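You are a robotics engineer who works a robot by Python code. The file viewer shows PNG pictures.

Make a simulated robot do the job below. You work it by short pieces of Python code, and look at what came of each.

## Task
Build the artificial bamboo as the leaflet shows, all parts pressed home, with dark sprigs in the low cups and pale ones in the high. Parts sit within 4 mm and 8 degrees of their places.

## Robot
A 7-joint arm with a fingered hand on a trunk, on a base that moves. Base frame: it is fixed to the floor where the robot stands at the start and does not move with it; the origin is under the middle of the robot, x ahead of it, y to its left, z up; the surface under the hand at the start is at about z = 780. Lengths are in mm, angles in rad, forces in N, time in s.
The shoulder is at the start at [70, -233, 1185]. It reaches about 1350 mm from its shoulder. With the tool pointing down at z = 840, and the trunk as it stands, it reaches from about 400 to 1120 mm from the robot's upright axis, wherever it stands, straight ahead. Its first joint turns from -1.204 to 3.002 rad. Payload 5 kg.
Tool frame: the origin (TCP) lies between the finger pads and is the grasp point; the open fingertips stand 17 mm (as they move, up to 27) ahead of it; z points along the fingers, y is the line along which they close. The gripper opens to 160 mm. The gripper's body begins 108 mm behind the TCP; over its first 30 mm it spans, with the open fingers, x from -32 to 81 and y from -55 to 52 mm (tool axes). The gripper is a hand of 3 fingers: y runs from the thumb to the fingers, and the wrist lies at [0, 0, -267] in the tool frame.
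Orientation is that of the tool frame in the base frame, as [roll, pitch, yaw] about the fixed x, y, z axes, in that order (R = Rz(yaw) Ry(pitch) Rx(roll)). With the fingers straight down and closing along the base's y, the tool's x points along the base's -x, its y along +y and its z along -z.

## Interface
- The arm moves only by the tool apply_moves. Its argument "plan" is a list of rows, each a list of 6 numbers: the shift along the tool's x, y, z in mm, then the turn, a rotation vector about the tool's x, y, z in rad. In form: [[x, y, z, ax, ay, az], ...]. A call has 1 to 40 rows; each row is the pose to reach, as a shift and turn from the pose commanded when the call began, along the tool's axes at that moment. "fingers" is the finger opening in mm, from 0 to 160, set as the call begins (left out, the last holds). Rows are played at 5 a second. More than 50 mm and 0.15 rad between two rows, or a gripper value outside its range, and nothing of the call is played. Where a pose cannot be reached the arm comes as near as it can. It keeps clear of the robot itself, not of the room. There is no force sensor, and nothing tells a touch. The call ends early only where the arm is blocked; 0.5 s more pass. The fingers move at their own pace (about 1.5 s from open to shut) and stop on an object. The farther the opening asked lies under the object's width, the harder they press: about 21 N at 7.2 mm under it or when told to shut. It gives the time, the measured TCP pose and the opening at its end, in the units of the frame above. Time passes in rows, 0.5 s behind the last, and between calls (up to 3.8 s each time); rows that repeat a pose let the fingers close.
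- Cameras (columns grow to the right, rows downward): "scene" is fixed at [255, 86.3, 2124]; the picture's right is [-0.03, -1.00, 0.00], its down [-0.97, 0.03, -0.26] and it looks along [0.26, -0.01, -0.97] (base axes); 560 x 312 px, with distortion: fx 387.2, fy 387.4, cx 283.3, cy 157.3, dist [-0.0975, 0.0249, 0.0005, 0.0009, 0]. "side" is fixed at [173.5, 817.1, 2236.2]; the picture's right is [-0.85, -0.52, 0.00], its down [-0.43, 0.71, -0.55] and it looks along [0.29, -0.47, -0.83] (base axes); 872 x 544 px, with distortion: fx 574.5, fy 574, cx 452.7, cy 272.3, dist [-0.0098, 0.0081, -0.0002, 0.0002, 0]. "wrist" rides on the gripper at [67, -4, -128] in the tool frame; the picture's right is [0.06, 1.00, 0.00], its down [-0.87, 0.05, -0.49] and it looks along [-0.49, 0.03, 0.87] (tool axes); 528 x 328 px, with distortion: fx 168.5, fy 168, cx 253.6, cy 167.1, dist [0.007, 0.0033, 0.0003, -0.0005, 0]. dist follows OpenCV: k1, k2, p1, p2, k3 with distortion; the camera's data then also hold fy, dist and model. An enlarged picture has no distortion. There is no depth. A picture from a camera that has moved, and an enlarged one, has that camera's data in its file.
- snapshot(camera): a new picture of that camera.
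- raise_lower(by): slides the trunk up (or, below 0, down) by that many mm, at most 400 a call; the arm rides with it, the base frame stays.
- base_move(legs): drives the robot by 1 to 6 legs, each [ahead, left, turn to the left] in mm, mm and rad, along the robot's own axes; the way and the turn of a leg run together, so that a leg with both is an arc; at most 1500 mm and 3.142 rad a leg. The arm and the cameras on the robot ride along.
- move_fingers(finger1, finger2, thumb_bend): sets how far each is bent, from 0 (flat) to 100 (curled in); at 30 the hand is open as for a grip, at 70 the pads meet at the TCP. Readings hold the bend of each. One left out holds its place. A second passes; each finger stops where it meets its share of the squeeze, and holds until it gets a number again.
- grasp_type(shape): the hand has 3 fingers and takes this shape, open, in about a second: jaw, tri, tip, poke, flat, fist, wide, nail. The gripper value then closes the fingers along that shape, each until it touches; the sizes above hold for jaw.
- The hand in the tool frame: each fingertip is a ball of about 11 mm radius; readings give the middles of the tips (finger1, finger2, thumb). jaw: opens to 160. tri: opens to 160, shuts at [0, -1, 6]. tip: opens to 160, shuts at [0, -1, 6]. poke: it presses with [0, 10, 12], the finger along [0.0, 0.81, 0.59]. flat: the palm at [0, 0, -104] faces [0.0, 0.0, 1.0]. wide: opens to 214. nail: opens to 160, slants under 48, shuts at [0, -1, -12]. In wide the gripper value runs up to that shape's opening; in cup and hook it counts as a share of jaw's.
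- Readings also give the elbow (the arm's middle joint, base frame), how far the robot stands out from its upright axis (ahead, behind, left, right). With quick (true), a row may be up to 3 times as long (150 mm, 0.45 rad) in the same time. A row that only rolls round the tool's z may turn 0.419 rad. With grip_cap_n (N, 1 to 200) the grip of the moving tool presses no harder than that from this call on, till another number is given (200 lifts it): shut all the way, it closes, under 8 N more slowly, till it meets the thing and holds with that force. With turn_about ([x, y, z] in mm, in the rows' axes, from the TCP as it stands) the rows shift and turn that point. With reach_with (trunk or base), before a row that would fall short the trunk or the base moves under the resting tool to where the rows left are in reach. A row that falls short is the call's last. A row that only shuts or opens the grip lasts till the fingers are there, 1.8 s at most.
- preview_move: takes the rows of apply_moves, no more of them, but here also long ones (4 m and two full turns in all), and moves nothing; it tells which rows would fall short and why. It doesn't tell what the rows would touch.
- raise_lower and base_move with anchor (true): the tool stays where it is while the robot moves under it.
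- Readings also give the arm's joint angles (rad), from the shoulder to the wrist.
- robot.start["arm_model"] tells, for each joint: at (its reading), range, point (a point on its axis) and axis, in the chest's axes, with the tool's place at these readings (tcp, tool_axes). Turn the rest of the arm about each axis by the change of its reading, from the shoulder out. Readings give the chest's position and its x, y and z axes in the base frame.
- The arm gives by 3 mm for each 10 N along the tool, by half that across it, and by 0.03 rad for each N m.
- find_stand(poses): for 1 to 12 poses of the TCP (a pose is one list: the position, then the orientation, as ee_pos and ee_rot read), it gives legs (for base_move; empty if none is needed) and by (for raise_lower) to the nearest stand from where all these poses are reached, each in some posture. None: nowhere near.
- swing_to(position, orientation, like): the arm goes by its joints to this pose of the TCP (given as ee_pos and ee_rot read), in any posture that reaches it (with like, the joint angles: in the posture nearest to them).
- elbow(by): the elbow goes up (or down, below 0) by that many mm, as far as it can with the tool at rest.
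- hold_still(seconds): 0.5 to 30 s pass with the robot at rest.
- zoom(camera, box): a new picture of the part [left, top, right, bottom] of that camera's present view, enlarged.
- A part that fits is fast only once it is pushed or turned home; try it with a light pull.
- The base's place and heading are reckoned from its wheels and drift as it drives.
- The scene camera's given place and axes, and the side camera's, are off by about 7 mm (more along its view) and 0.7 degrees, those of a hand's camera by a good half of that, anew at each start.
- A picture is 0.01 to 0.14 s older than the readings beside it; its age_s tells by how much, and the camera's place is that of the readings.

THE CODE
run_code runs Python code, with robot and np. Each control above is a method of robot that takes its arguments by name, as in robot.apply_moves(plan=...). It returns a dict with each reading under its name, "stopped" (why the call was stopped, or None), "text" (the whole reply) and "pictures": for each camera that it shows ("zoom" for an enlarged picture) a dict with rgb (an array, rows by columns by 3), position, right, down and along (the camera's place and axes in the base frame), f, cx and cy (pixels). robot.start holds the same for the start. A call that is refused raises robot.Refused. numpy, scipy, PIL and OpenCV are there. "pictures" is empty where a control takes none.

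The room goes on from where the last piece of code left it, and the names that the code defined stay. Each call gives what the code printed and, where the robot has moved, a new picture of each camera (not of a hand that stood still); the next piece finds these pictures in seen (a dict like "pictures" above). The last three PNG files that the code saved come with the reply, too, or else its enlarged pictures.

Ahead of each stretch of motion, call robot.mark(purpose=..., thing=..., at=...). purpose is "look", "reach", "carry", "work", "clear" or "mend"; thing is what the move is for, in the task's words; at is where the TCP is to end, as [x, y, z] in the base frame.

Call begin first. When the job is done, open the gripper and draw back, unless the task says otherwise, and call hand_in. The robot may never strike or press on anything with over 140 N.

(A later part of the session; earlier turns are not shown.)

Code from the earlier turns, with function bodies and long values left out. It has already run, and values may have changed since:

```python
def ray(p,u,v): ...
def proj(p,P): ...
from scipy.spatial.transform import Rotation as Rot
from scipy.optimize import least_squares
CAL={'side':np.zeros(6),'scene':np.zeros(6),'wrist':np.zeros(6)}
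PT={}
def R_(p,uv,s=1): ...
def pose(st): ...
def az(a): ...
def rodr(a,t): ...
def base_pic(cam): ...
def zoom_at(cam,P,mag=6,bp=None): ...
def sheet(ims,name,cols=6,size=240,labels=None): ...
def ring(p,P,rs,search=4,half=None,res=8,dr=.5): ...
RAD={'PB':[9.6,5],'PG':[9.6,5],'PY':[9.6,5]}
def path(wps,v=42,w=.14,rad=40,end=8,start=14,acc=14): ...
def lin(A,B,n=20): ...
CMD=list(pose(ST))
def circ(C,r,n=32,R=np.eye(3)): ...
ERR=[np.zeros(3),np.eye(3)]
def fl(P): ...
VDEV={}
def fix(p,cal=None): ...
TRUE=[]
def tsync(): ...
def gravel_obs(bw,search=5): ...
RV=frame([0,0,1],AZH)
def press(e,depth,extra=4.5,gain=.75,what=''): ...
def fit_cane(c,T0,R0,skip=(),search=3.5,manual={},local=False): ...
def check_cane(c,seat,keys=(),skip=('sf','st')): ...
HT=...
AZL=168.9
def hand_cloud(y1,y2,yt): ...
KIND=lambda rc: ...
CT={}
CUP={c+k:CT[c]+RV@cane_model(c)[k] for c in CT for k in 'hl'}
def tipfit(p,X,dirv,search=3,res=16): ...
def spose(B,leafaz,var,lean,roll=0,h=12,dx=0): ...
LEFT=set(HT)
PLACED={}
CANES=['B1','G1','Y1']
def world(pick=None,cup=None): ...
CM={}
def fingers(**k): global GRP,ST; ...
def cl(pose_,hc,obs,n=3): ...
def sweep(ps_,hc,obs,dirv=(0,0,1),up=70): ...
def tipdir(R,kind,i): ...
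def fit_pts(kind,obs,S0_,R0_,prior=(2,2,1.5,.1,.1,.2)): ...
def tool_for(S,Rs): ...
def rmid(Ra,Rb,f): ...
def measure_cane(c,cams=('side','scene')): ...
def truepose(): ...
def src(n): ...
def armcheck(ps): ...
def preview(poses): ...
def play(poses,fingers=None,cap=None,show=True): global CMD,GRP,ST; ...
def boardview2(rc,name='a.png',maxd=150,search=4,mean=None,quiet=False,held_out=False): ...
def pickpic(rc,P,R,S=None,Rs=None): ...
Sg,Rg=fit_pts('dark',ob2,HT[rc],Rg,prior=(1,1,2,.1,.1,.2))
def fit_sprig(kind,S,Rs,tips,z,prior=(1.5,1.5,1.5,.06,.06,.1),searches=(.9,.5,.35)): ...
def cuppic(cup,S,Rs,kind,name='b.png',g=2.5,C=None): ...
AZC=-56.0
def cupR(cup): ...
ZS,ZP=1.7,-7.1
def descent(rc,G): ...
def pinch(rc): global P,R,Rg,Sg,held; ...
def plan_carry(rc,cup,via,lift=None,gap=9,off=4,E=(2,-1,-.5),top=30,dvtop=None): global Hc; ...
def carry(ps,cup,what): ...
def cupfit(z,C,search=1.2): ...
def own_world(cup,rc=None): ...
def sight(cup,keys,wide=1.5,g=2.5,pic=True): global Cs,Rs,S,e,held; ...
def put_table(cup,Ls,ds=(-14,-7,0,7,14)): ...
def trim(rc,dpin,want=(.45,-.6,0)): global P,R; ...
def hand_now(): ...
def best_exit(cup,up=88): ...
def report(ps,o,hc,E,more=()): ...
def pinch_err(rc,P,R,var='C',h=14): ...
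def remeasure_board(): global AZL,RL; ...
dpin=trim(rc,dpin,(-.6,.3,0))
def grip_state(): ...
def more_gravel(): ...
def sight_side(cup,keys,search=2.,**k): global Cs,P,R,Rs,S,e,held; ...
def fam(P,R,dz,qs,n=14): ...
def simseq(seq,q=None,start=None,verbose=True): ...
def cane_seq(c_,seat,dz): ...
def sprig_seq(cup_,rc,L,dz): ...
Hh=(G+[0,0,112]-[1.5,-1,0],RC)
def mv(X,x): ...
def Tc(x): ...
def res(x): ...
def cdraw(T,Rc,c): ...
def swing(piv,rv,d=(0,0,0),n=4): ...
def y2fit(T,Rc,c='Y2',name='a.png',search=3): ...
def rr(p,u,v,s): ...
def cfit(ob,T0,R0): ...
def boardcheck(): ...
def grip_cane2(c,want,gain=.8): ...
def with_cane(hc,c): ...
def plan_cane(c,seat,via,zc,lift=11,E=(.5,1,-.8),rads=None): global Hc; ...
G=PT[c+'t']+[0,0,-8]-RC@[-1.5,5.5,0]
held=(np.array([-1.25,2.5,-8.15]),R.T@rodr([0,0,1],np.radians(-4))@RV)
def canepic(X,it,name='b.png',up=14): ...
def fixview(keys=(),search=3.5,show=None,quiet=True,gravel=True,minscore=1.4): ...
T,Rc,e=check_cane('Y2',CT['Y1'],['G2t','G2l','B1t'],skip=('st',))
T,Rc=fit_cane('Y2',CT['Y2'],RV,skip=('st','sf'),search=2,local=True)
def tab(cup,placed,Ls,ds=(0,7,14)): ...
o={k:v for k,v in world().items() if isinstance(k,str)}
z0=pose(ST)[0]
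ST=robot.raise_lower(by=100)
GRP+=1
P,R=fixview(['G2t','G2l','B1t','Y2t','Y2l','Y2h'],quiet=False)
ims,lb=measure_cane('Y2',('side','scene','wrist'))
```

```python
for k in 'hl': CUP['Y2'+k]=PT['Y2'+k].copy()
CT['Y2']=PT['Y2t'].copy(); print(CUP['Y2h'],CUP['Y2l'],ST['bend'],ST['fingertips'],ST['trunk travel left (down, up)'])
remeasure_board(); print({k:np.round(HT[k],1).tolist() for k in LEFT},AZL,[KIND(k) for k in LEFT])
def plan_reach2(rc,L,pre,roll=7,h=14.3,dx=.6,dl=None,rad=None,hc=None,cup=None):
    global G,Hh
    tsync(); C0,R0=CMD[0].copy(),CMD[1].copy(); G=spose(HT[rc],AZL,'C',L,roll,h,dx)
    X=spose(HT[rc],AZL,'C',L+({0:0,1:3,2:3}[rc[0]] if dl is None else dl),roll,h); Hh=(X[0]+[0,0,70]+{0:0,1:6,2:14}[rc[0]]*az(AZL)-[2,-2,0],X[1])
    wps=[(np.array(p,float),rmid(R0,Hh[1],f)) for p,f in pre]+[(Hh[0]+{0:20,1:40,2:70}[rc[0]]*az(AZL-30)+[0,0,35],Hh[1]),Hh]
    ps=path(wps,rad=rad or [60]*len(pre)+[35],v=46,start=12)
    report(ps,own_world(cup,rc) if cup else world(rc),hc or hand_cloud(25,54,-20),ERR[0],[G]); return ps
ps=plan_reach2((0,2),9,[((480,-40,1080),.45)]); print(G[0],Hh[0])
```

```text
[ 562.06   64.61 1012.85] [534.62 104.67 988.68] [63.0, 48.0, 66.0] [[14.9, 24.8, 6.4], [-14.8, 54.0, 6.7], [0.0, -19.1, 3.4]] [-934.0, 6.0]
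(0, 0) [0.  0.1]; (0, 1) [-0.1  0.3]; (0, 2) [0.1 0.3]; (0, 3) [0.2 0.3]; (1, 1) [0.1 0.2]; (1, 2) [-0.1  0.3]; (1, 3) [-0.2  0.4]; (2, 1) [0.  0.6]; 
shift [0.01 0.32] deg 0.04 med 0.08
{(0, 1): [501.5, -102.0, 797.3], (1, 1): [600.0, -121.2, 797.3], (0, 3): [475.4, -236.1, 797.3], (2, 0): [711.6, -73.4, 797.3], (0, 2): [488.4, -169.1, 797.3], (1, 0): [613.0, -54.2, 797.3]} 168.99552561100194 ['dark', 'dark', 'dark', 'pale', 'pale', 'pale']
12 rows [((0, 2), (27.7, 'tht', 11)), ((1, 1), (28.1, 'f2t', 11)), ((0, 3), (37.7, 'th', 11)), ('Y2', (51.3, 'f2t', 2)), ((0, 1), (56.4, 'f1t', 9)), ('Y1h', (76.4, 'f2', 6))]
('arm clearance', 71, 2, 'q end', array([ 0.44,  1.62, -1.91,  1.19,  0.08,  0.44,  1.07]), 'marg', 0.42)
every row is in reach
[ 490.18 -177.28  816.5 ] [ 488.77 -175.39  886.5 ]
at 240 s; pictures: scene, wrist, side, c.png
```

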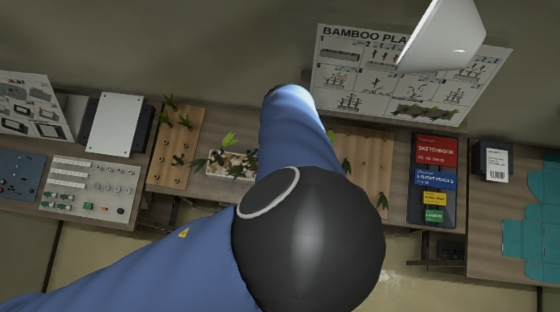

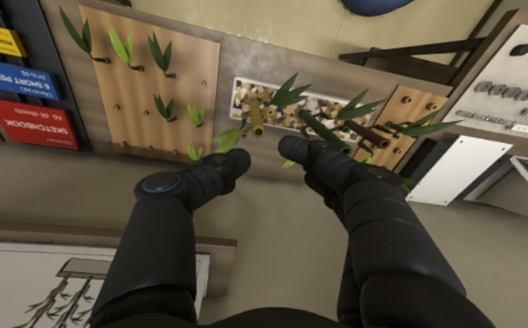

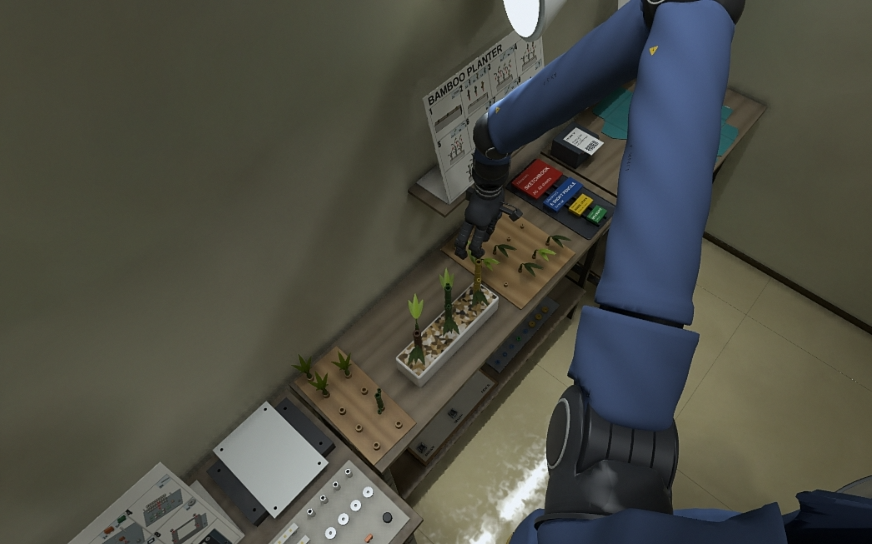

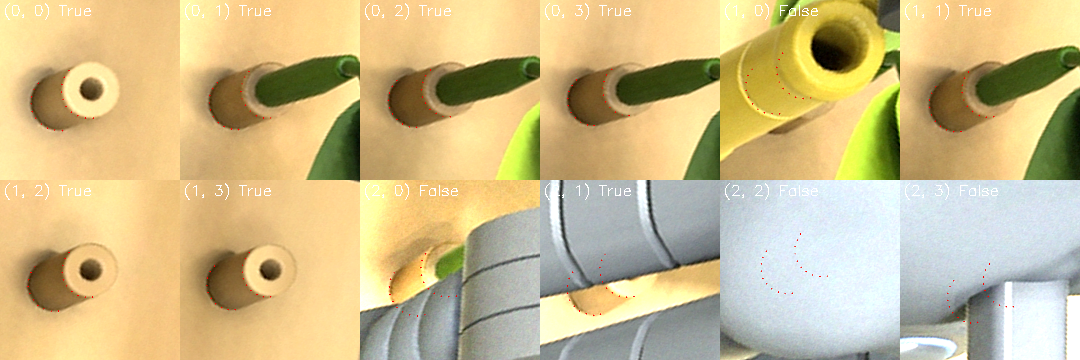

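```python
def go_pick(ps,rc,what,cap=None):
    global P,R,dpin
    robot.mark(purpose='reach',thing=what,at=fl(G[0])); play(ps,cap=cap); print(ST['bend'],ST['fingertips'])
    assert abs(ST['fingertips'][0][1]-25)<7 and abs(ST['fingertips'][1][1]-54)<4 and -36<ST['fingertips'][2][1]<-16
    P,R=boardview2(rc,name='c.png',search=6); tsync()
    assert np.linalg.norm(ERR[0])<8
    ps=descent(rc,G); r=sorted([cl((p+ERR[0],r_),hand_now(),world(rc))[0] for p,r_ in ps],key=lambda x:x[1])[0]; a=armcheck(ps); print(r,a[:2])
    assert r[1]>4 and a[1]>5 and preview(ps).startswith('every row')
    vd=VDEV[GRP].copy(); play(ps); P,R=boardview2(rc,mean=vd,search=3.5); dpin=pinch_err(rc,P,R)
rc=(0,2); cup='Y2h'
go_pick(ps,rc,'pale sprig',cap=200); pickpic(rc,P,R)
```

```text
t 243.9 rows 12 tcp [ 489.  -173.8  887. ] err [0.23 1.59 0.5 ] rot err(mrad) [-4.  1.  4.] gap 31.8 q [ 0.45  1.77 -1.81  1.34 -0.04  0.42  0.98] elb [ 278.   21. 1608.]
[63.0, 48.0, 66.0] [[14.9, 24.8, 6.4], [-14.8, 54.0, 6.7], [0.0, -19.1, 3.4]]
(0, 2) [-0.3 -1.1] (0.06, 0.03); (0, 3) [-0.4  0.2] (0.72, 0.17); (0, 1) [-0.2  0.3] (0.63, 0.32); (1, 2) [ 0.2 -0.1] (0.83, 0.61); (1, 3) [ 0.1 -0.4] (0.57, 0.62); (1, 1) [1.3 1.3] (0.06, 0.08); (0, 0) [-0.2  0.3] (0.74, 0.71); t(0, 1)0 0.4; t(0, 1)1 0.5; t(0, 1)2 0.5; t(0, 3)0 0.1; t(0, 3)1 0.3; t(0, 3)2 0.5; t(0, 2)0 0.3; t(0, 2)1 0.0; t(0, 2)2 0.0; 
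view dev [-1.22  0.3   1.68] [-2.  -2.2 -0.7] cost 11.6 n 14 true-cmd [ 1.64 -0.22 -0.9 ] [-9.  2.  3.]
((0, 3), -8.9, 'th') ('arm clearance', 112)
Traceback (most recent call last):
  File "code222", line 11, in <module>
    go_pick(ps,rc,'pale sprig',cap=200); pickpic(rc,P,R)
    ~~~~~~~^^^^^^^^^^^^^^^^^^^^^^^^^^^^
  File "code222", line 8, in go_pick
    assert r[1]>4 and a[1]>5 and preview(ps).startswith('every row')
           ^^^^^^^^^^^^^^^^^^^^^^^^^^^^^^^^^^^^^^^^^^^^^^^^^^^^^^^^^
AssertionError
at 244 s; pictures: scene, wrist, side, c.png
```

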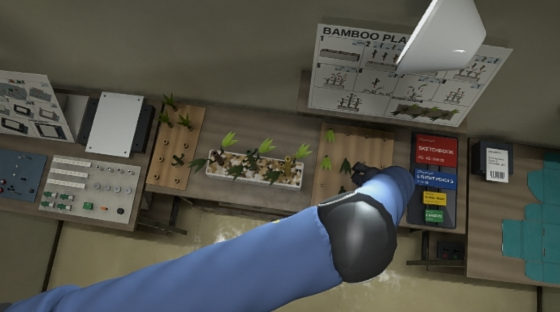

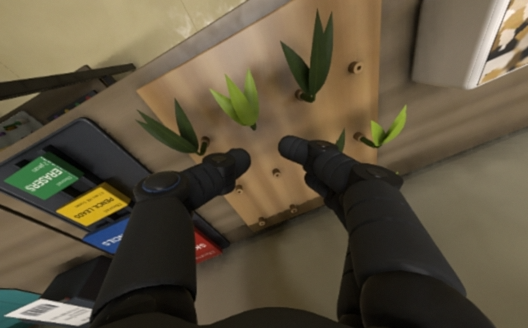

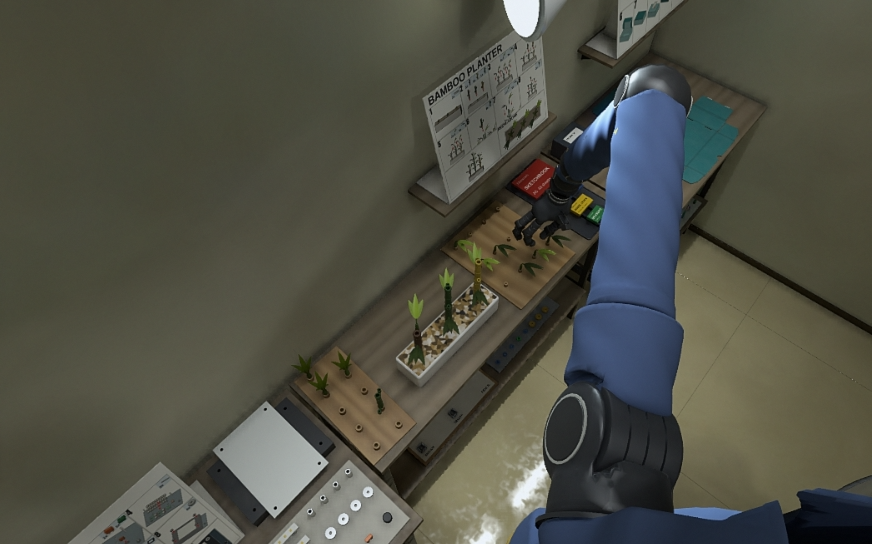

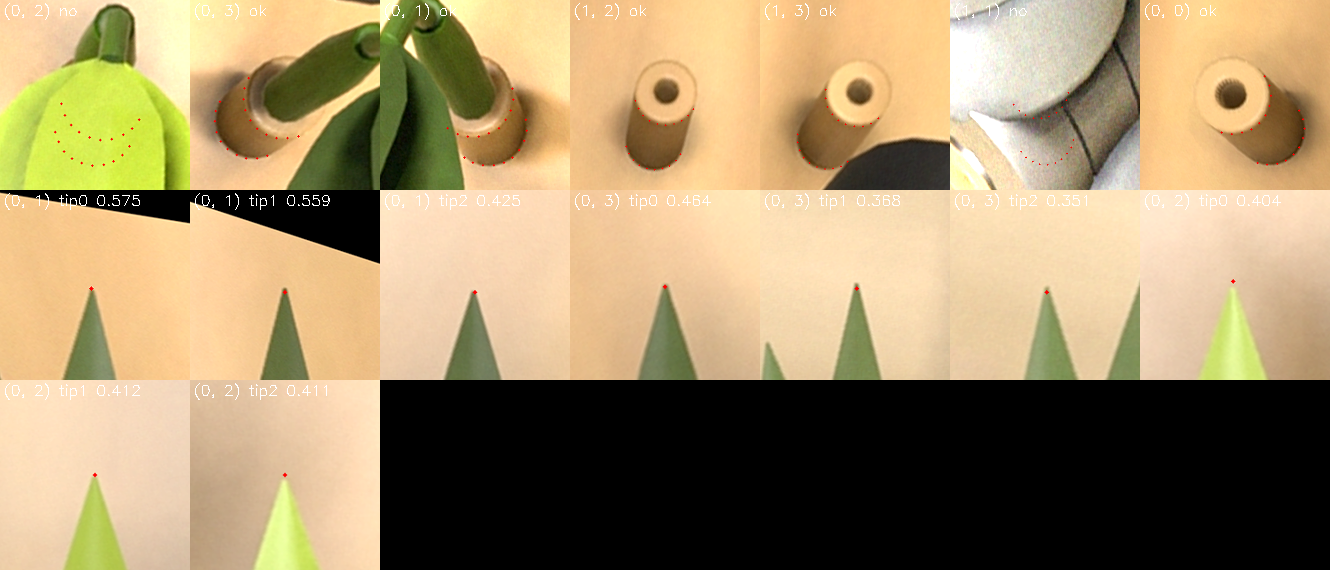

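```python
def pick_tab(rc,L,gone=(),y2=54,roll=7):
    g=spose(HT[rc],AZL,'C',L,roll,14.3,.6); o={k:v for k,v in world(rc).items() if k not in gone}
    print(rc,'lean',L,'f2',y2,'gone',gone,sweep(g,hand_cloud(25,y2,-20),o,up=56))
pick_tab((0,3),32); pick_tab((0,2),9,[(0,3)]); pick_tab((0,2),9,[(0,3)],70); pick_tab((2,0),29); pick_tab((2,0),29,[(1,1)]); pick_tab((1,1),32); pick_tab((1,1),32,[(0,2),(0,3),(2,0)]); pick_tab((1,0),12,[(1,1),(2,0)]); pick_tab((1,0),24,[(1,1)]);pick_tab((0,1),32,[(0,2),(1,1),(1,0)])
PLACED['Y2l']=1; o={k:v for k,v in world(None,'Y2h').items() if isinstance(k,str)}; PLACED.pop('Y2l')
for y2 in (54,70):
    for d in (0,7,14):
        T_=spose(CUP['Y2h'],AZC,'C',9,-d,14,.6); print(y2,d,sweep((T_[0]-[0,0,6],T_[1]),hand_cloud(15.5,y2,-3.5),o,up=28))
```

```text
(0, 3) lean 32 f2 54 gone () [('board', 8.1, 'tht'), ((0, 3), 10.2, 'tht'), ((0, 2), 14.9, 'f1')]
(0, 2) lean 9 f2 54 gone [(0, 3)] [((1, 1), -7.5, 'f2'), ((0, 2), 9.4, 'tht'), ('board', 10.9, 'tht')]
(0, 2) lean 9 f2 70 gone [(0, 3)] [((1, 1), -11.7, 'f2'), ((0, 2), 9.4, 'tht'), ('board', 10.9, 'tht')]
(2, 0) lean 29 f2 54 gone () [('board', 8.5, 'tht'), ((2, 0), 9.9, 'tht'), ('shelf', 10.8, 'f2t')]
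(2, 0) lean 29 f2 54 gone [(1, 1)] [('board', 8.5, 'tht'), ((2, 0), 9.9, 'tht'), ('shelf', 10.8, 'f2t')]
(1, 1) lean 32 f2 54 gone () [((2, 0), 4.8, 'f2'), ('board', 8.1, 'tht'), ((1, 1), 10.2, 'tht')]
(1, 1) lean 32 f2 54 gone [(0, 2), (0, 3), (2, 0)] [('board', 8.1, 'tht'), ((1, 1), 10.2, 'tht'), ((1, 0), 14.9, 'f1')]
(1, 0) lean 12 f2 54 gone [(1, 1), (2, 0)] [((1, 0), 9.5, 'tht'), ('board', 10.5, 'tht'), ('Y1h', 22.4, 'palm')]
(1, 0) lean 24 f2 54 gone [(1, 1)] [((2, 0), 2.9, 'f2t'), ('board', 9.0, 'tht'), ((1, 0), 9.8, 'tht')]
(0, 1) lean 32 f2 54 gone [(0, 2), (1, 1), (1, 0)] [('board', 8.1, 'tht'), ((0, 1), 10.2, 'tht'), ((0, 3), 33.5, 'th')]
54 0 [('Y2', 6.0, 'tht'), ('Y2l', 16.9, 'f2t'), ('shelf', 18.4, 'palm')]
54 7 [('Y2', 7.3, 'tht'), ('Y2l', 10.5, 'f2t'), ('shelf', 18.2, 'palm')]
54 14 [('Y2l', 4.4, 'f2t'), ('Y2', 5.0, 'f1'), ('shelf', 18.7, 'palm')]
70 0 [('Y2', 6.0, 'tht'), ('shelf', 18.4, 'palm'), ('Y2l', 22.1, 'f2t')]
70 7 [('Y2', 7.3, 'tht'), ('Y2l', 13.8, 'f2t'), ('shelf', 18.2, 'palm')]
70 14 [('Y2', 5.0, 'f1'), ('Y2l', 5.4, 'f2t'), ('shelf', 18.7, 'palm')]
at 244 s; pictures: none, as the robot has not moved
```

```python
rc=(0,3); cup='Y2l'; tsync()
G=spose(HT[rc],AZL,'C',32,7,14.3,.6); Hh=(G[0]+[0,0,70]-[2,-1,0],G[1])
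ps=path([((CMD[0]+Hh[0])/2+[0,0,12],rmid(CMD[1],Hh[1],.5)),Hh],rad=30,v=30,w=.11,start=8)
report(ps,world(rc),hand_now(),ERR[0],[G])
fine=[x for a,b in zip([tuple(CMD)]+ps,ps) for x in lin(a,b,3)]; assert min(cl(x,hand_now(),world(rc))[0][1] for x in fine)>8 and preview(ps+[G]).startswith('every row')
go_pick(ps,rc,'dark sprig'); pickpic(rc,P,R)
```

```text
6 rows [((0, 3), (28.6, 'tht', 4)), ((1, 1), (30.5, 'f2t', 0)), ((0, 2), (31.0, 'tht', 0)), ('board', (78.5, 'tht', 5))]
('arm clearance', 119, 0, 'q end', array([ 0.36,  1.41, -2.5 ,  0.9 ,  1.02,  0.02,  1.56]), 'marg', 0.06)
every row is in reach
t 245.8 rows 6 tcp [ 474.3 -242.1  888.8] err [1.3  1.05 1.54] rot err(mrad) [-2. -1.  0.] gap 31.9 q [ 0.51  1.63 -2.38  1.13  0.87  0.18  1.32] elb [ 295.   24. 1534.]
[63.0, 48.0, 66.0] [[14.9, 24.8, 6.4], [-14.8, 54.0, 6.7], [0.0, -19.1, 3.4]]
(0, 3) [ 0.8 -0.6] (0.07, 0.07); (0, 2) [-0.1  0.2] (0.85, 0.41); (1, 3) [ 0.  -0.1] (0.79, 0.51); (1, 2) [ 0.  -0.1] (0.84, 0.49); (0, 1) [0.  0.1] (0.87, 0.57); t(0, 3)0 0.2; t(0, 3)1 0.2; t(0, 3)2 0.3; t(0, 2)0 0.9; t(0, 2)1 1.5; t(0, 2)2 0.8; 
view dev [-1.47 -0.12  2.72] [-1.2 -2.9  1. ] cost 18.8 n 10 true-cmd [ 2.3  -0.86 -0.59] [-0.  0.  0.]
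('board', 9.4, 'tht') ('arm clearance', 150)
t 247.8 rows 5 tcp [ 473.6 -241.7  818. ] err [0.9  1.59 0.15] rot err(mrad) [-3. -1.  0.] gap 31.9 q [ 0.14  1.46 -2.16  0.95  0.95  0.09  1.46] elb [ 311.   36. 1450.]
(0, 3) [ 0.  -0.1] (0.81, 0.41); (0, 2) [0.1 0.5] (0.88, 0.33); t(0, 3)0 0.4; t(0, 3)2 0.4; t(0, 2)0 0.2; t(0, 2)1 1.3; t(0, 2)2 0.3; 
view dev [-1.1  -1.13  1.05] [-4.1 -3.8 -1.2] cost 13.7 n 7 true-cmd [ 1.05 -1.11 -0.25] [-6.  0. -3.]
stem from pinch point: along leaf, toward finger, up [-0.92  0.51 -0.59]
at 248 s; pictures: scene, wrist, side, c.png, a.png, b.png
```

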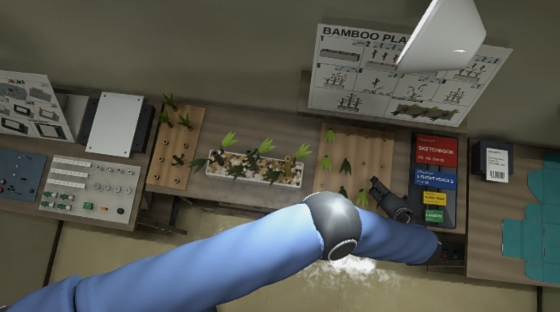

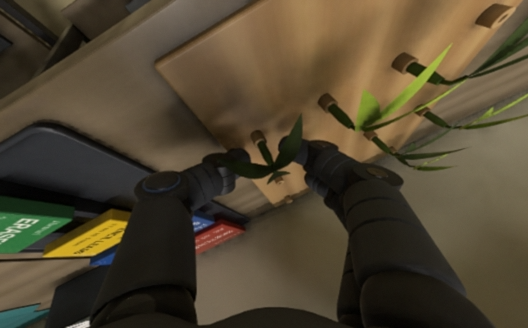

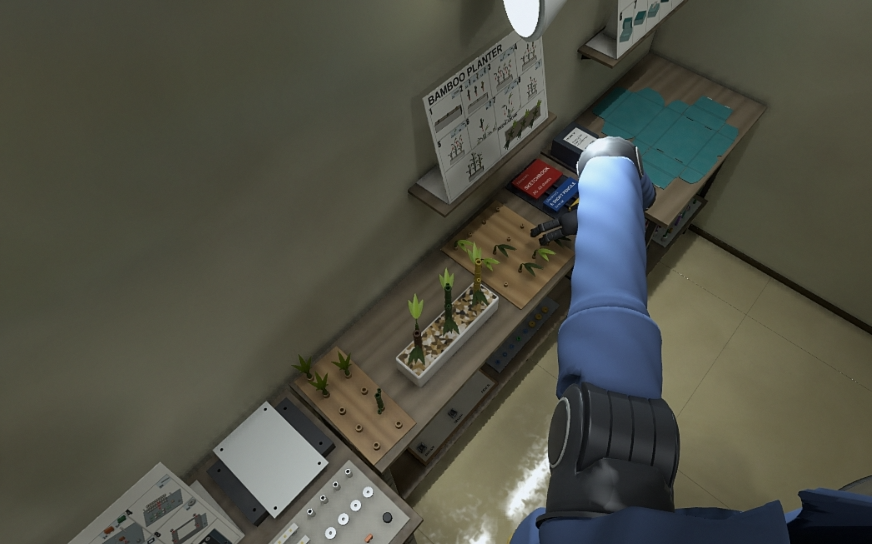

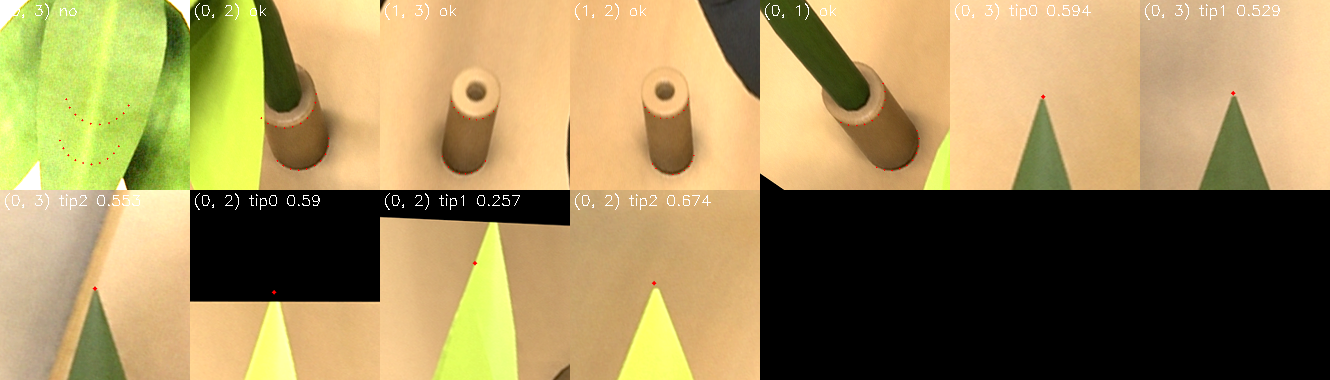

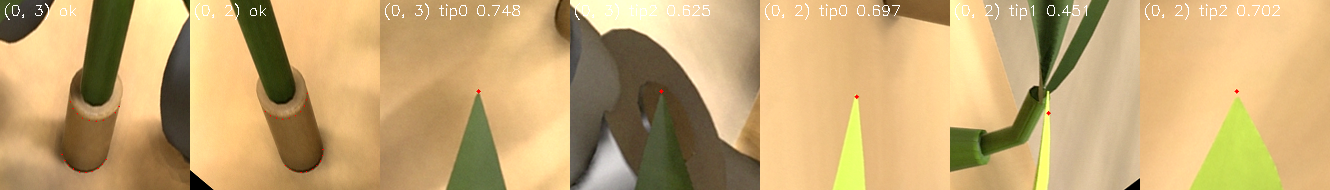

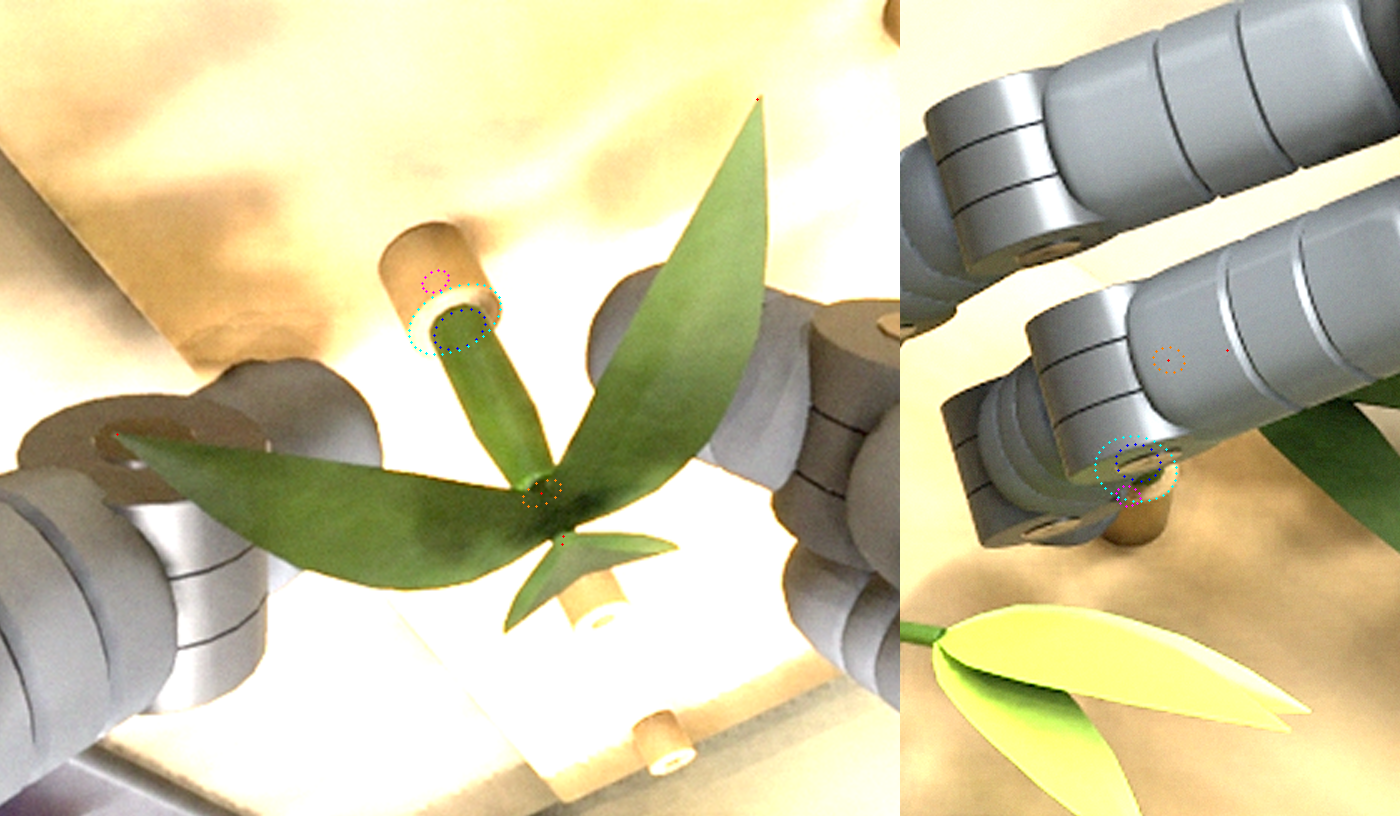

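```python
dpin=trim(rc,dpin,(.2,.1,-.3))
d_=dpin*[1,-1,1]
if -.7<d_[0]<.9 and -1<d_[1]<.6 and -1.2<d_[2]<.7: pinch(rc)
```

```text
t 248.3 rows 1 tcp [ 474.8 -240.8  819.2] err [1.01 2.14 1.61] rot err(mrad) [-3. -1.  0.] gap 31.9 q [ 0.15  1.46 -2.16  0.95  0.95  0.09  1.45] elb [ 312.   34. 1451.]
view dev [-0.38 -0.96  1.81] [-6.4 -3.7 -1. ] cost 13.5 n 7 true-cmd [ 1.41 -0.77 -0.28] [-9.  1. -3.]
stem from pinch point: along leaf, toward finger, up [ 0.38 -0.43 -0.28]
bend [67.0, 48.0, 74.0] tips [[14.2, 18.3, 2.6], [-14.8, 54.0, 6.7], [0.0, -1.1, -0.2]] gap 9.1
view dev [-2.59 -0.39  1.27] [-10.1  -3.9  -2.6] cost 13.3 n 5 true-cmd [-0.18 -3.19  0.4 ] [-12.  -2.  -3.]
mask seed [21.9 -4.8  2.6] -3.3
resid [('tip0', 0.65), ('tip1', 1.48), ('tip2', 0.1), ('pt', 0.29)] seat [ 475.06 -235.97  801.78] tilt [-1.6   4.89] yaw -168.4 peg sd [0.52 0.33 1.  ]
held [11.9   2.95 14.76] roll 22.6
pinch line ahead of stem 0.7 height 15.4 tips in sprig axes [ -2.67 -11.45  15.83] [ 4.13 11.77 15.04]
at 250 s; pictures: scene, wrist, side, a.png, b.png
```

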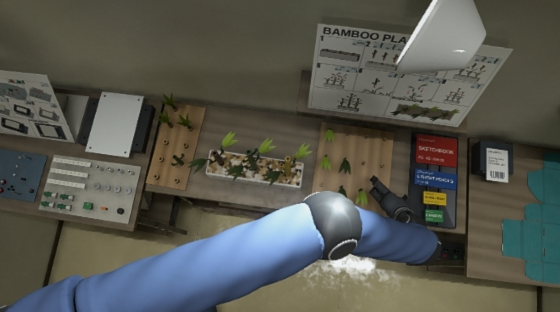

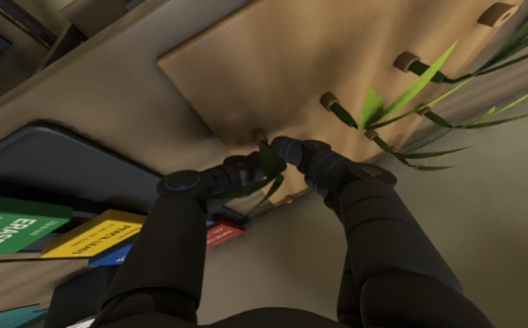

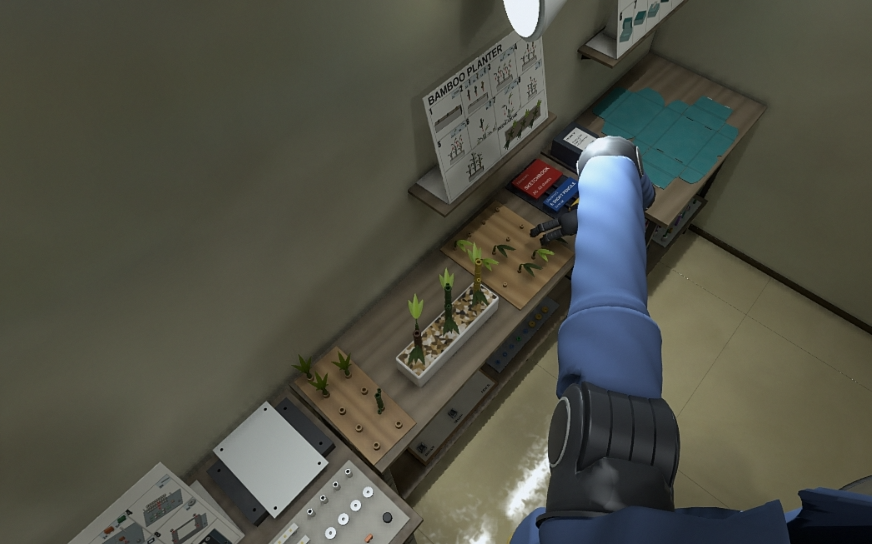

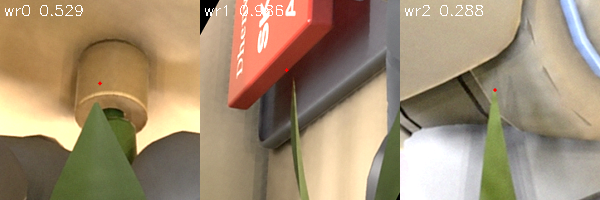

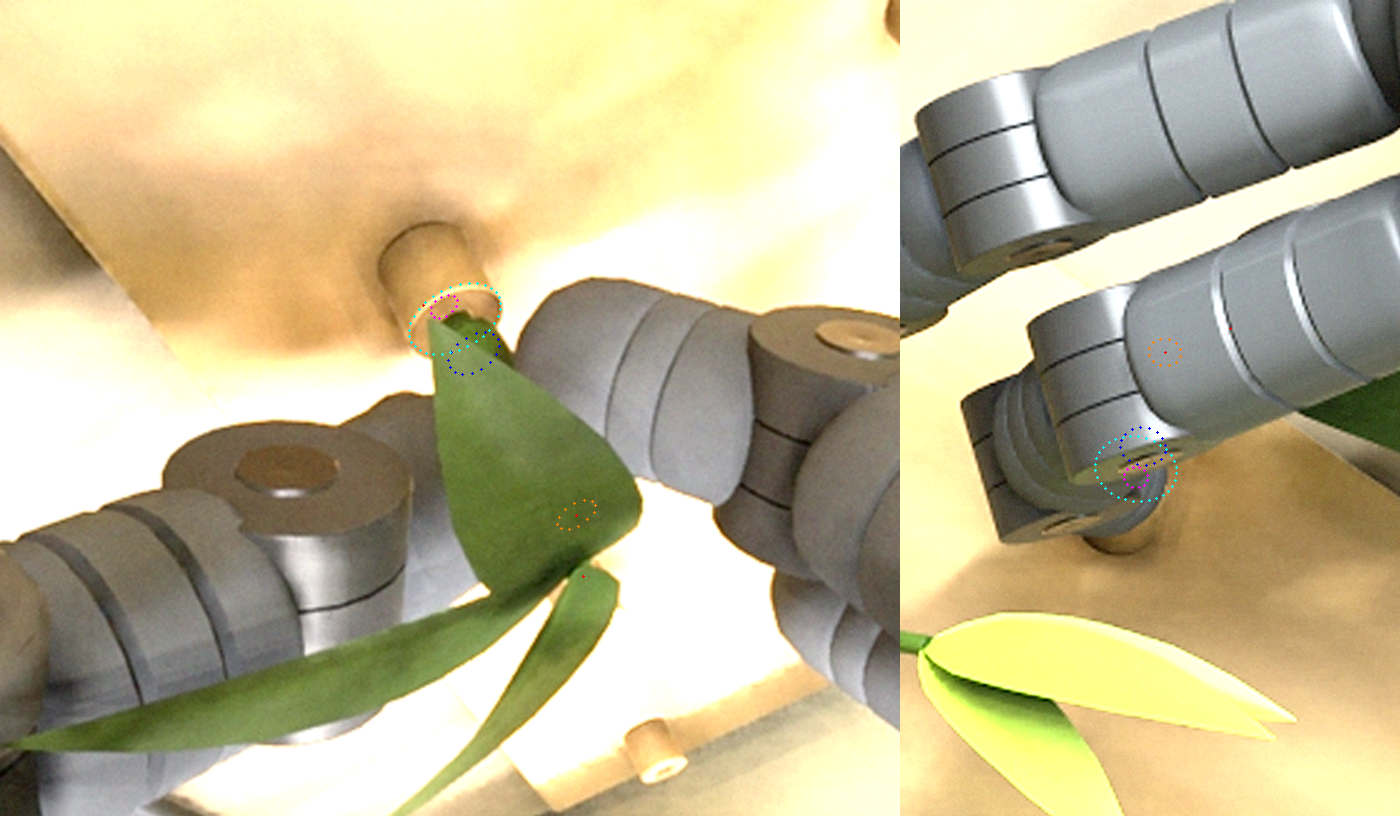

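```python
q=pickpic.q['wrist']; X1=Sg+Rg@CM['dark']['tip1']; p1=zoom_at('wrist',X1,6); Q,uv,v=tipfit(p1,X1,tipdir(Rg,'dark',1),2); print(tipfit.last)
ob=[('tip0',R_(q,(431+160,317),2.5),.15),('tip2',R_(q,(12+160,747),2.5),.2),('tip1',ray(fix(p1),*uv),.6),((0,0,-3),(HT[rc],np.array([0,0,1.])),.4)]
Sg,Rg=fit_pts('dark',ob,Sg,Rg,prior=(1,1,1.5,.05,.05,.08)); print(Sg-HT[rc])
held=(R.T@(Sg-P),R.T@Rg); grip_state(); pickpic(rc,P,R,Sg,Rg)
ps=plan_carry(rc,cup,[((440,-60,1010),.55),((470,70,1060),.9)],top=34)
print(tool_for(CUP[cup],cupR(cup)))
```

```text
1.059
resid [('tip0', 0.02), ('tip2', 0.19), ('tip1', 1.57), ('pt', 0.15)] seat [ 475.38 -235.69  800.36] tilt [-0.48  4.78] yaw -168.2 peg sd [0.41 0.43 0.85]
[0.   0.4  3.06]
pinch line ahead of stem 1.2 height 16.8 tips in sprig axes [ -2.07 -11.19  17.21] [ 4.87 11.98 16.42]
17 rows [('Y2', (3.0, 'f2t', 16)), ('board', (18.4, 'sprig', 1)), ((0, 2), (20.0, 'f1', 1)), ('Y1l', (40.3, 'sprig', 16)), ('Y1', (42.2, 'sprig', 16))]
('arm clearance', 137, 3, 'q end', array([ 0.34,  1.88, -1.27,  2.22, -0.7 , -0.79,  2.56]), 'marg', 0.24)
every row is in reach
at the seat [('Y2', 3.0, 'f2t'), ('Y1l', 34.5, 'th'), ('Y1', 39.5, 'f1t')]
(array([ 523.  ,  101.69, 1005.39]), array([[ 0.36,  0.89,  0.29],
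       [ 0.87, -0.2 , -0.45],
       [-0.34,  0.41, -0.84]]))
at 250 s; pictures: scene, wrist, side, b.png
```

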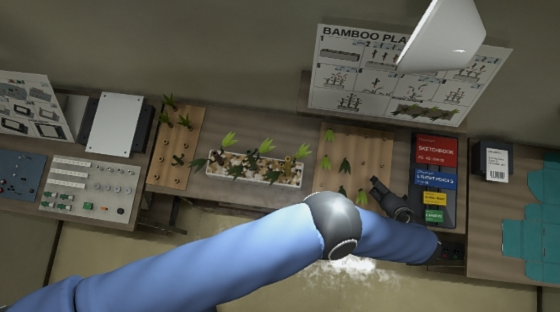

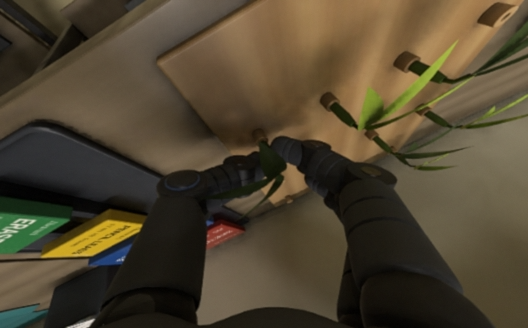

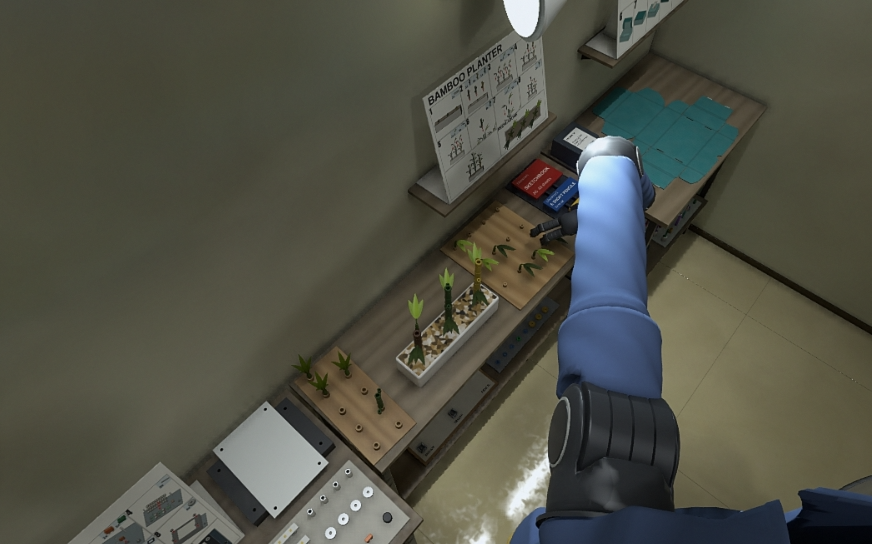

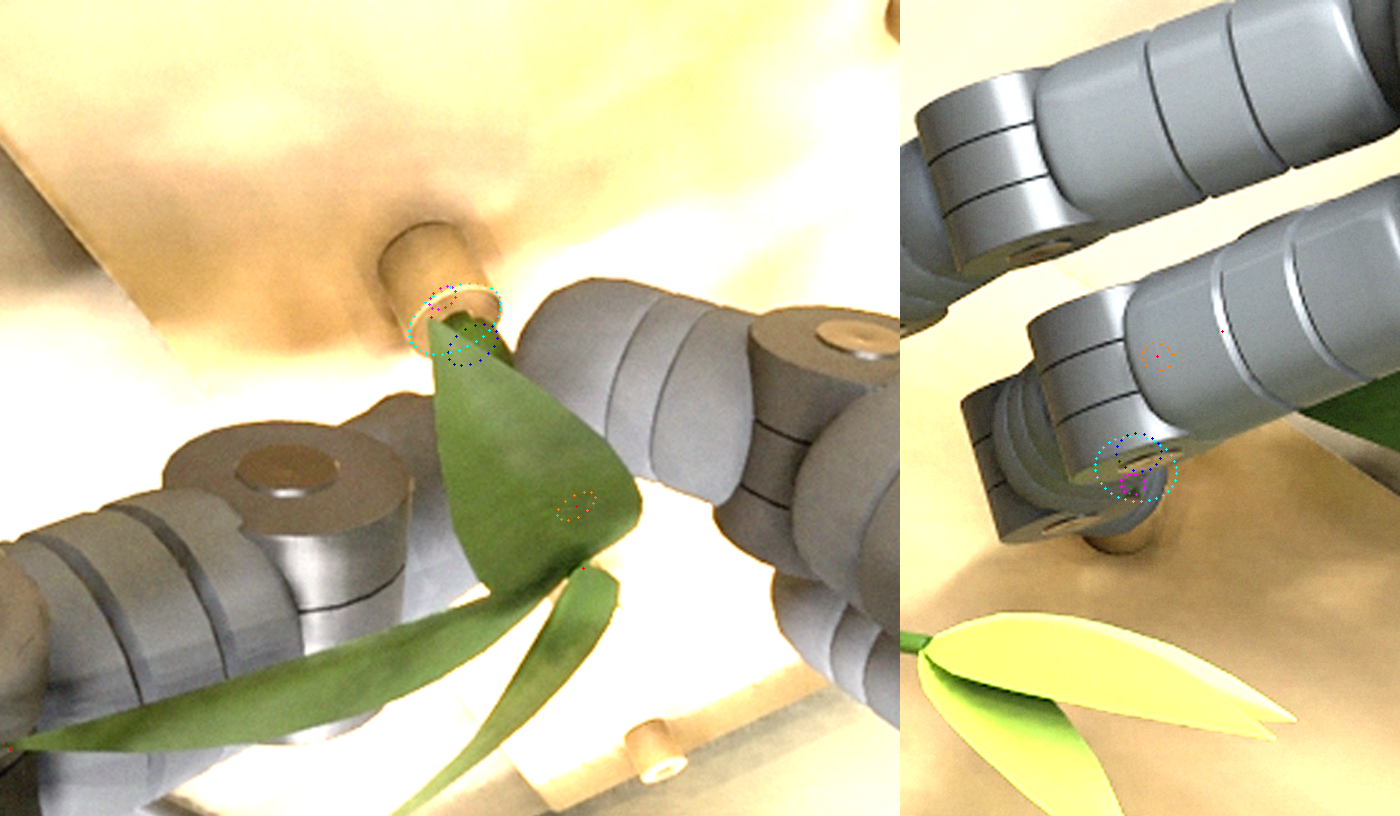

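```python
DY=[3.]
def cup_hover(cup,gap=9,off=4):
    Rs=rodr([0,0,1],np.radians(DY[0]))@cupR(cup); return tool_for(CUP[cup]+[0,0,-ZP+gap]+off*Rs[:,0],Rs)
ps=plan_carry(rc,cup,[((440,-60,1010),.55),((470,70,1062),.9)],top=34,off=5,dvtop=8*cupR(cup)[:,0]+[-4,0,0])
assert preview(ps).startswith('every row')
carry(ps,cup,'dark sprig')
sight(cup,['Y2t','Y2h','G2t','G2l'],wide=5); grip_state()
```

```text
17 rows [('Y2', (2.8, 'f2t', 16)), ('board', (18.0, 'sprig', 1)), ((0, 2), (19.9, 'f1', 1)), ('Y1l', (39.8, 'sprig', 16)), ('Y1', (42.7, 'sprig', 16))]
('arm clearance', 137, 3, 'q end', array([ 0.33,  1.9 , -1.3 ,  2.22, -0.61, -0.8 ,  2.46]), 'marg', 0.23)
every row is in reach
at the seat [('Y2', 3.0, 'f2t'), ('Y1l', 34.5, 'th'), ('Y1', 39.5, 'f1t')]
t 254.7 rows 17 tcp [ 516.3  105.8 1021.8] err [-1.86 -0.28 -0.19] rot err(mrad) [ 0. -4.  1.] gap 8.9 q [ 0.27  1.92 -1.26  2.24 -0.58 -0.8   2.46] elb [ 282.   40. 1699.]
[66.0, 48.0, 76.0] [[14.9, 19.5, 4.5], [-14.8, 54.0, 6.7], [-0.6, 1.7, -2.2]]
view dev [1.1  0.15 0.87] [0.6 0.8 1.7] cost 2.7 gravel 3 all 3 true [ 519.78  105.29 1021.24] true-cmd [ 1.62 -0.79 -0.75] [ 5. -2.  2.]
cup seen [ 0.25 -0.35  0.  ] (0.71, 0.72, 2) -> [ 0.25 -0.35  0.  ] rw.m 0.27
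resid [('tip0', 0.02), ('tip2', 0.02)] seat [ 528.74  107.69 1004.93] tilt [10.76  5.66] yaw 133.9 peg sd [0.59 0.69 0.51]
tips [0.02, 0.02] edges [-0.01  0.05  0.02  0.06 -0.05  0.02 -0.    0.14  0.3  -0.05 -0.04 -0.    0.13  0.02  0.06 -0.   -0.03 -0.12 -0.02 -0.19] tilt [10.55  5.89] yaw 133.9 peg sd [0.14 0.3  0.25]
held [10.25  1.3  15.39] changed [-2.18 -1.53 -0.75] 14.3 deg; tip-cup [-7.2   2.54  9.69]

pinch line ahead of stem 0.3 height 17.3 tips in sprig axes [ -4.75 -11.03  18.09] [ 5.4  11.25 16.48]
at 255 s; pictures: scene, wrist, side, a.png, b.png
```

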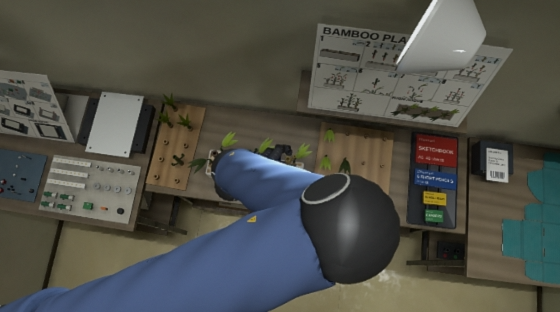

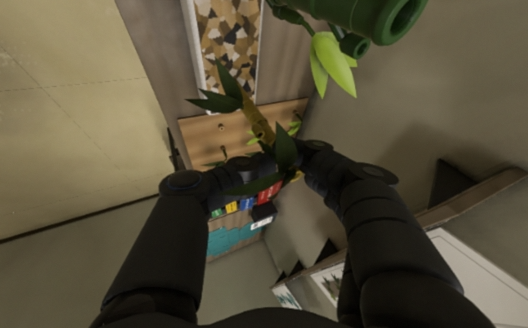

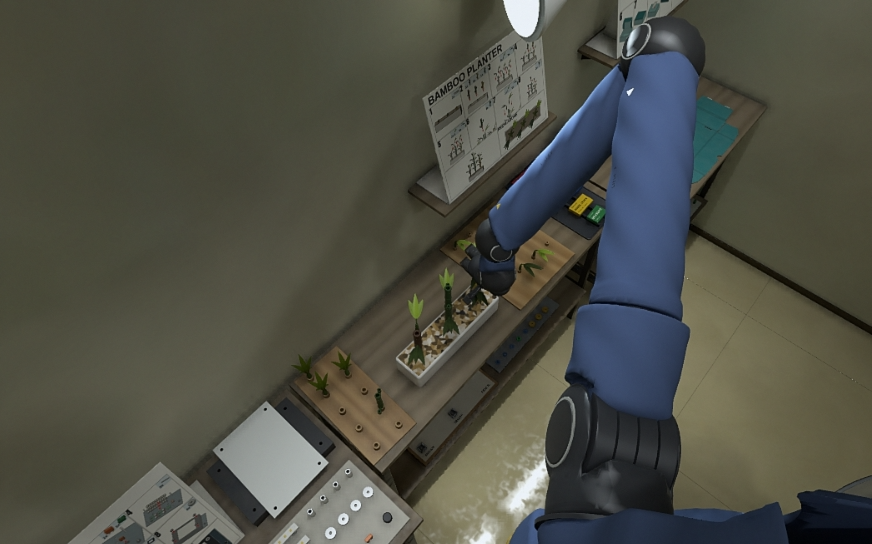

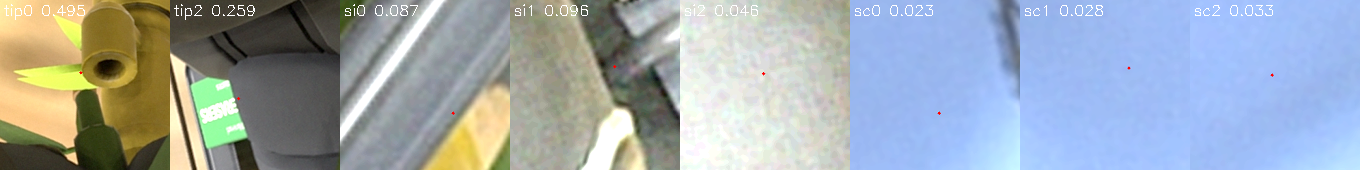

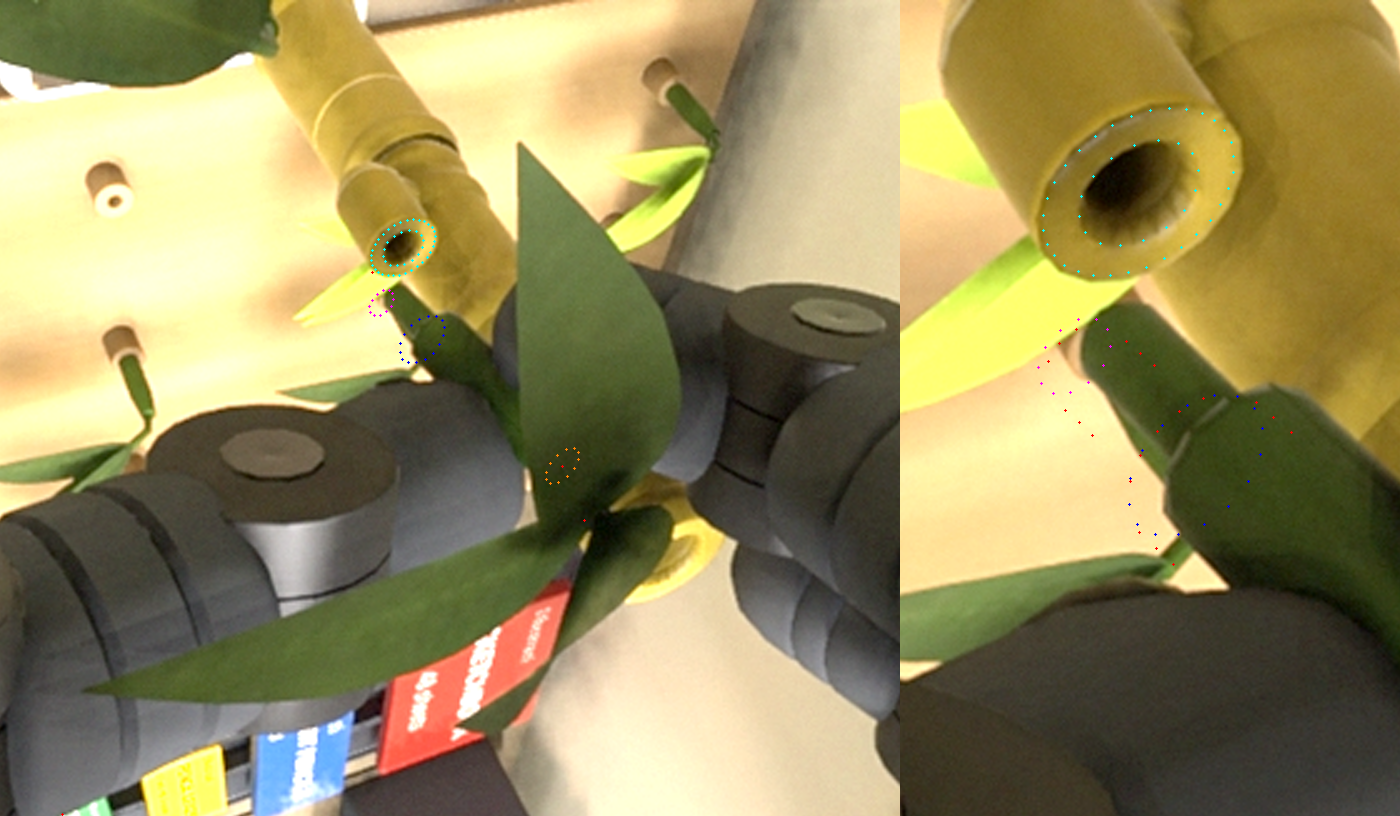

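```python
h0=sight.h0
P,R=truepose(); q=cuppic.q
tp=[(f'tip{i}',R_(q,(u+200,v),2.5),.15 if i!=1 else .25) for i,(u,v) in {0:(519.5,141),2:(82,690),1:(455,728)}.items()]
tp2=tp+[((0,0,ZP),R_(cuppic.z,(1108-900+410,328),2.5),.3)]
S,Rs=fit_pts('dark',tp2,P+R@h0[0],R@h0[1],prior=(2,2,2,.2,.2,.2))
z=zoom_at('wrist',S+[0,0,-4],7); S,Rs=fit_sprig('dark',S,Rs,tp,z); held=(R.T@(S-P),R.T@Rs)
Cs=cupfit(z,CUP[cup]); e=S+Rs@[0,0,ZP]-Cs; print('held',held[0],'was',h0[0],np.degrees(Rot.from_matrix(h0[1].T@held[1]).as_rotvec()),'tip-cup',e); cuppic(cup,S,Rs,'dark',C=Cs); grip_state()
o={k:v for k,v in world(None,cup).items() if isinstance(k,str)}; print(cl((P,R),hand_now(),o))
for dy in (-3,0,3): print(dy,sweep(tool_for(CUP[cup]-[0,0,ZS],rodr([0,0,1],np.radians(dy))@cupR(cup)),hand_now(),o,up=14))
t=tool_for(CUP[cup],cupR(cup)); print('lean',np.degrees(np.arccos(-t[1][2,2])))
```

```text
resid [('tip0', 0.05), ('tip2', 0.04), ('tip1', 0.18), ('pt', 0.05)] seat [ 530.24  108.64 1005.65] tilt [8.19 4.73] yaw 124.7 peg sd [0.28 0.35 0.32]
tips [0.04, 0.11, 0.17] edges [-0.05  0.07  0.07  0.07  0.25  0.07 -0.02 -0.08  0.07  0.19  0.13  0.22  0.12  0.24  0.2   0.32 -0.25 -0.27 -0.19 -0.19] tilt [8.11 4.9 ] yaw 124.6 peg sd [0.11 0.28 0.26]
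held [11.23  2.53 14.79] was [12.43  2.83 16.14] [ 9.77 -0.63 -2.46] tip-cup [-5.73  3.6  10.32]
pinch line ahead of stem -0.2 height 16.3 tips in sprig axes [ -3.11 -11.08  16.58] [ 3.19 12.63 16.11]
[('Y2', 2.3, 'f2t'), ('G2', 49.8, 'f1'), ('G1h', 50.6, 'f1t')]
-3 [('Y2', 0.2, 'f2t'), ('Y1l', 32.9, 'th'), ('Y1', 38.4, 'f1t')]
0 [('Y2', 0.7, 'f2t'), ('Y1l', 33.8, 'th'), ('Y1', 38.6, 'f1t')]
3 [('Y2', 1.3, 'f2t'), ('Y1l', 34.7, 'th'), ('Y1', 38.7, 'f1t')]
lean 34.33373647236086
at 255 s; pictures: b.png
```

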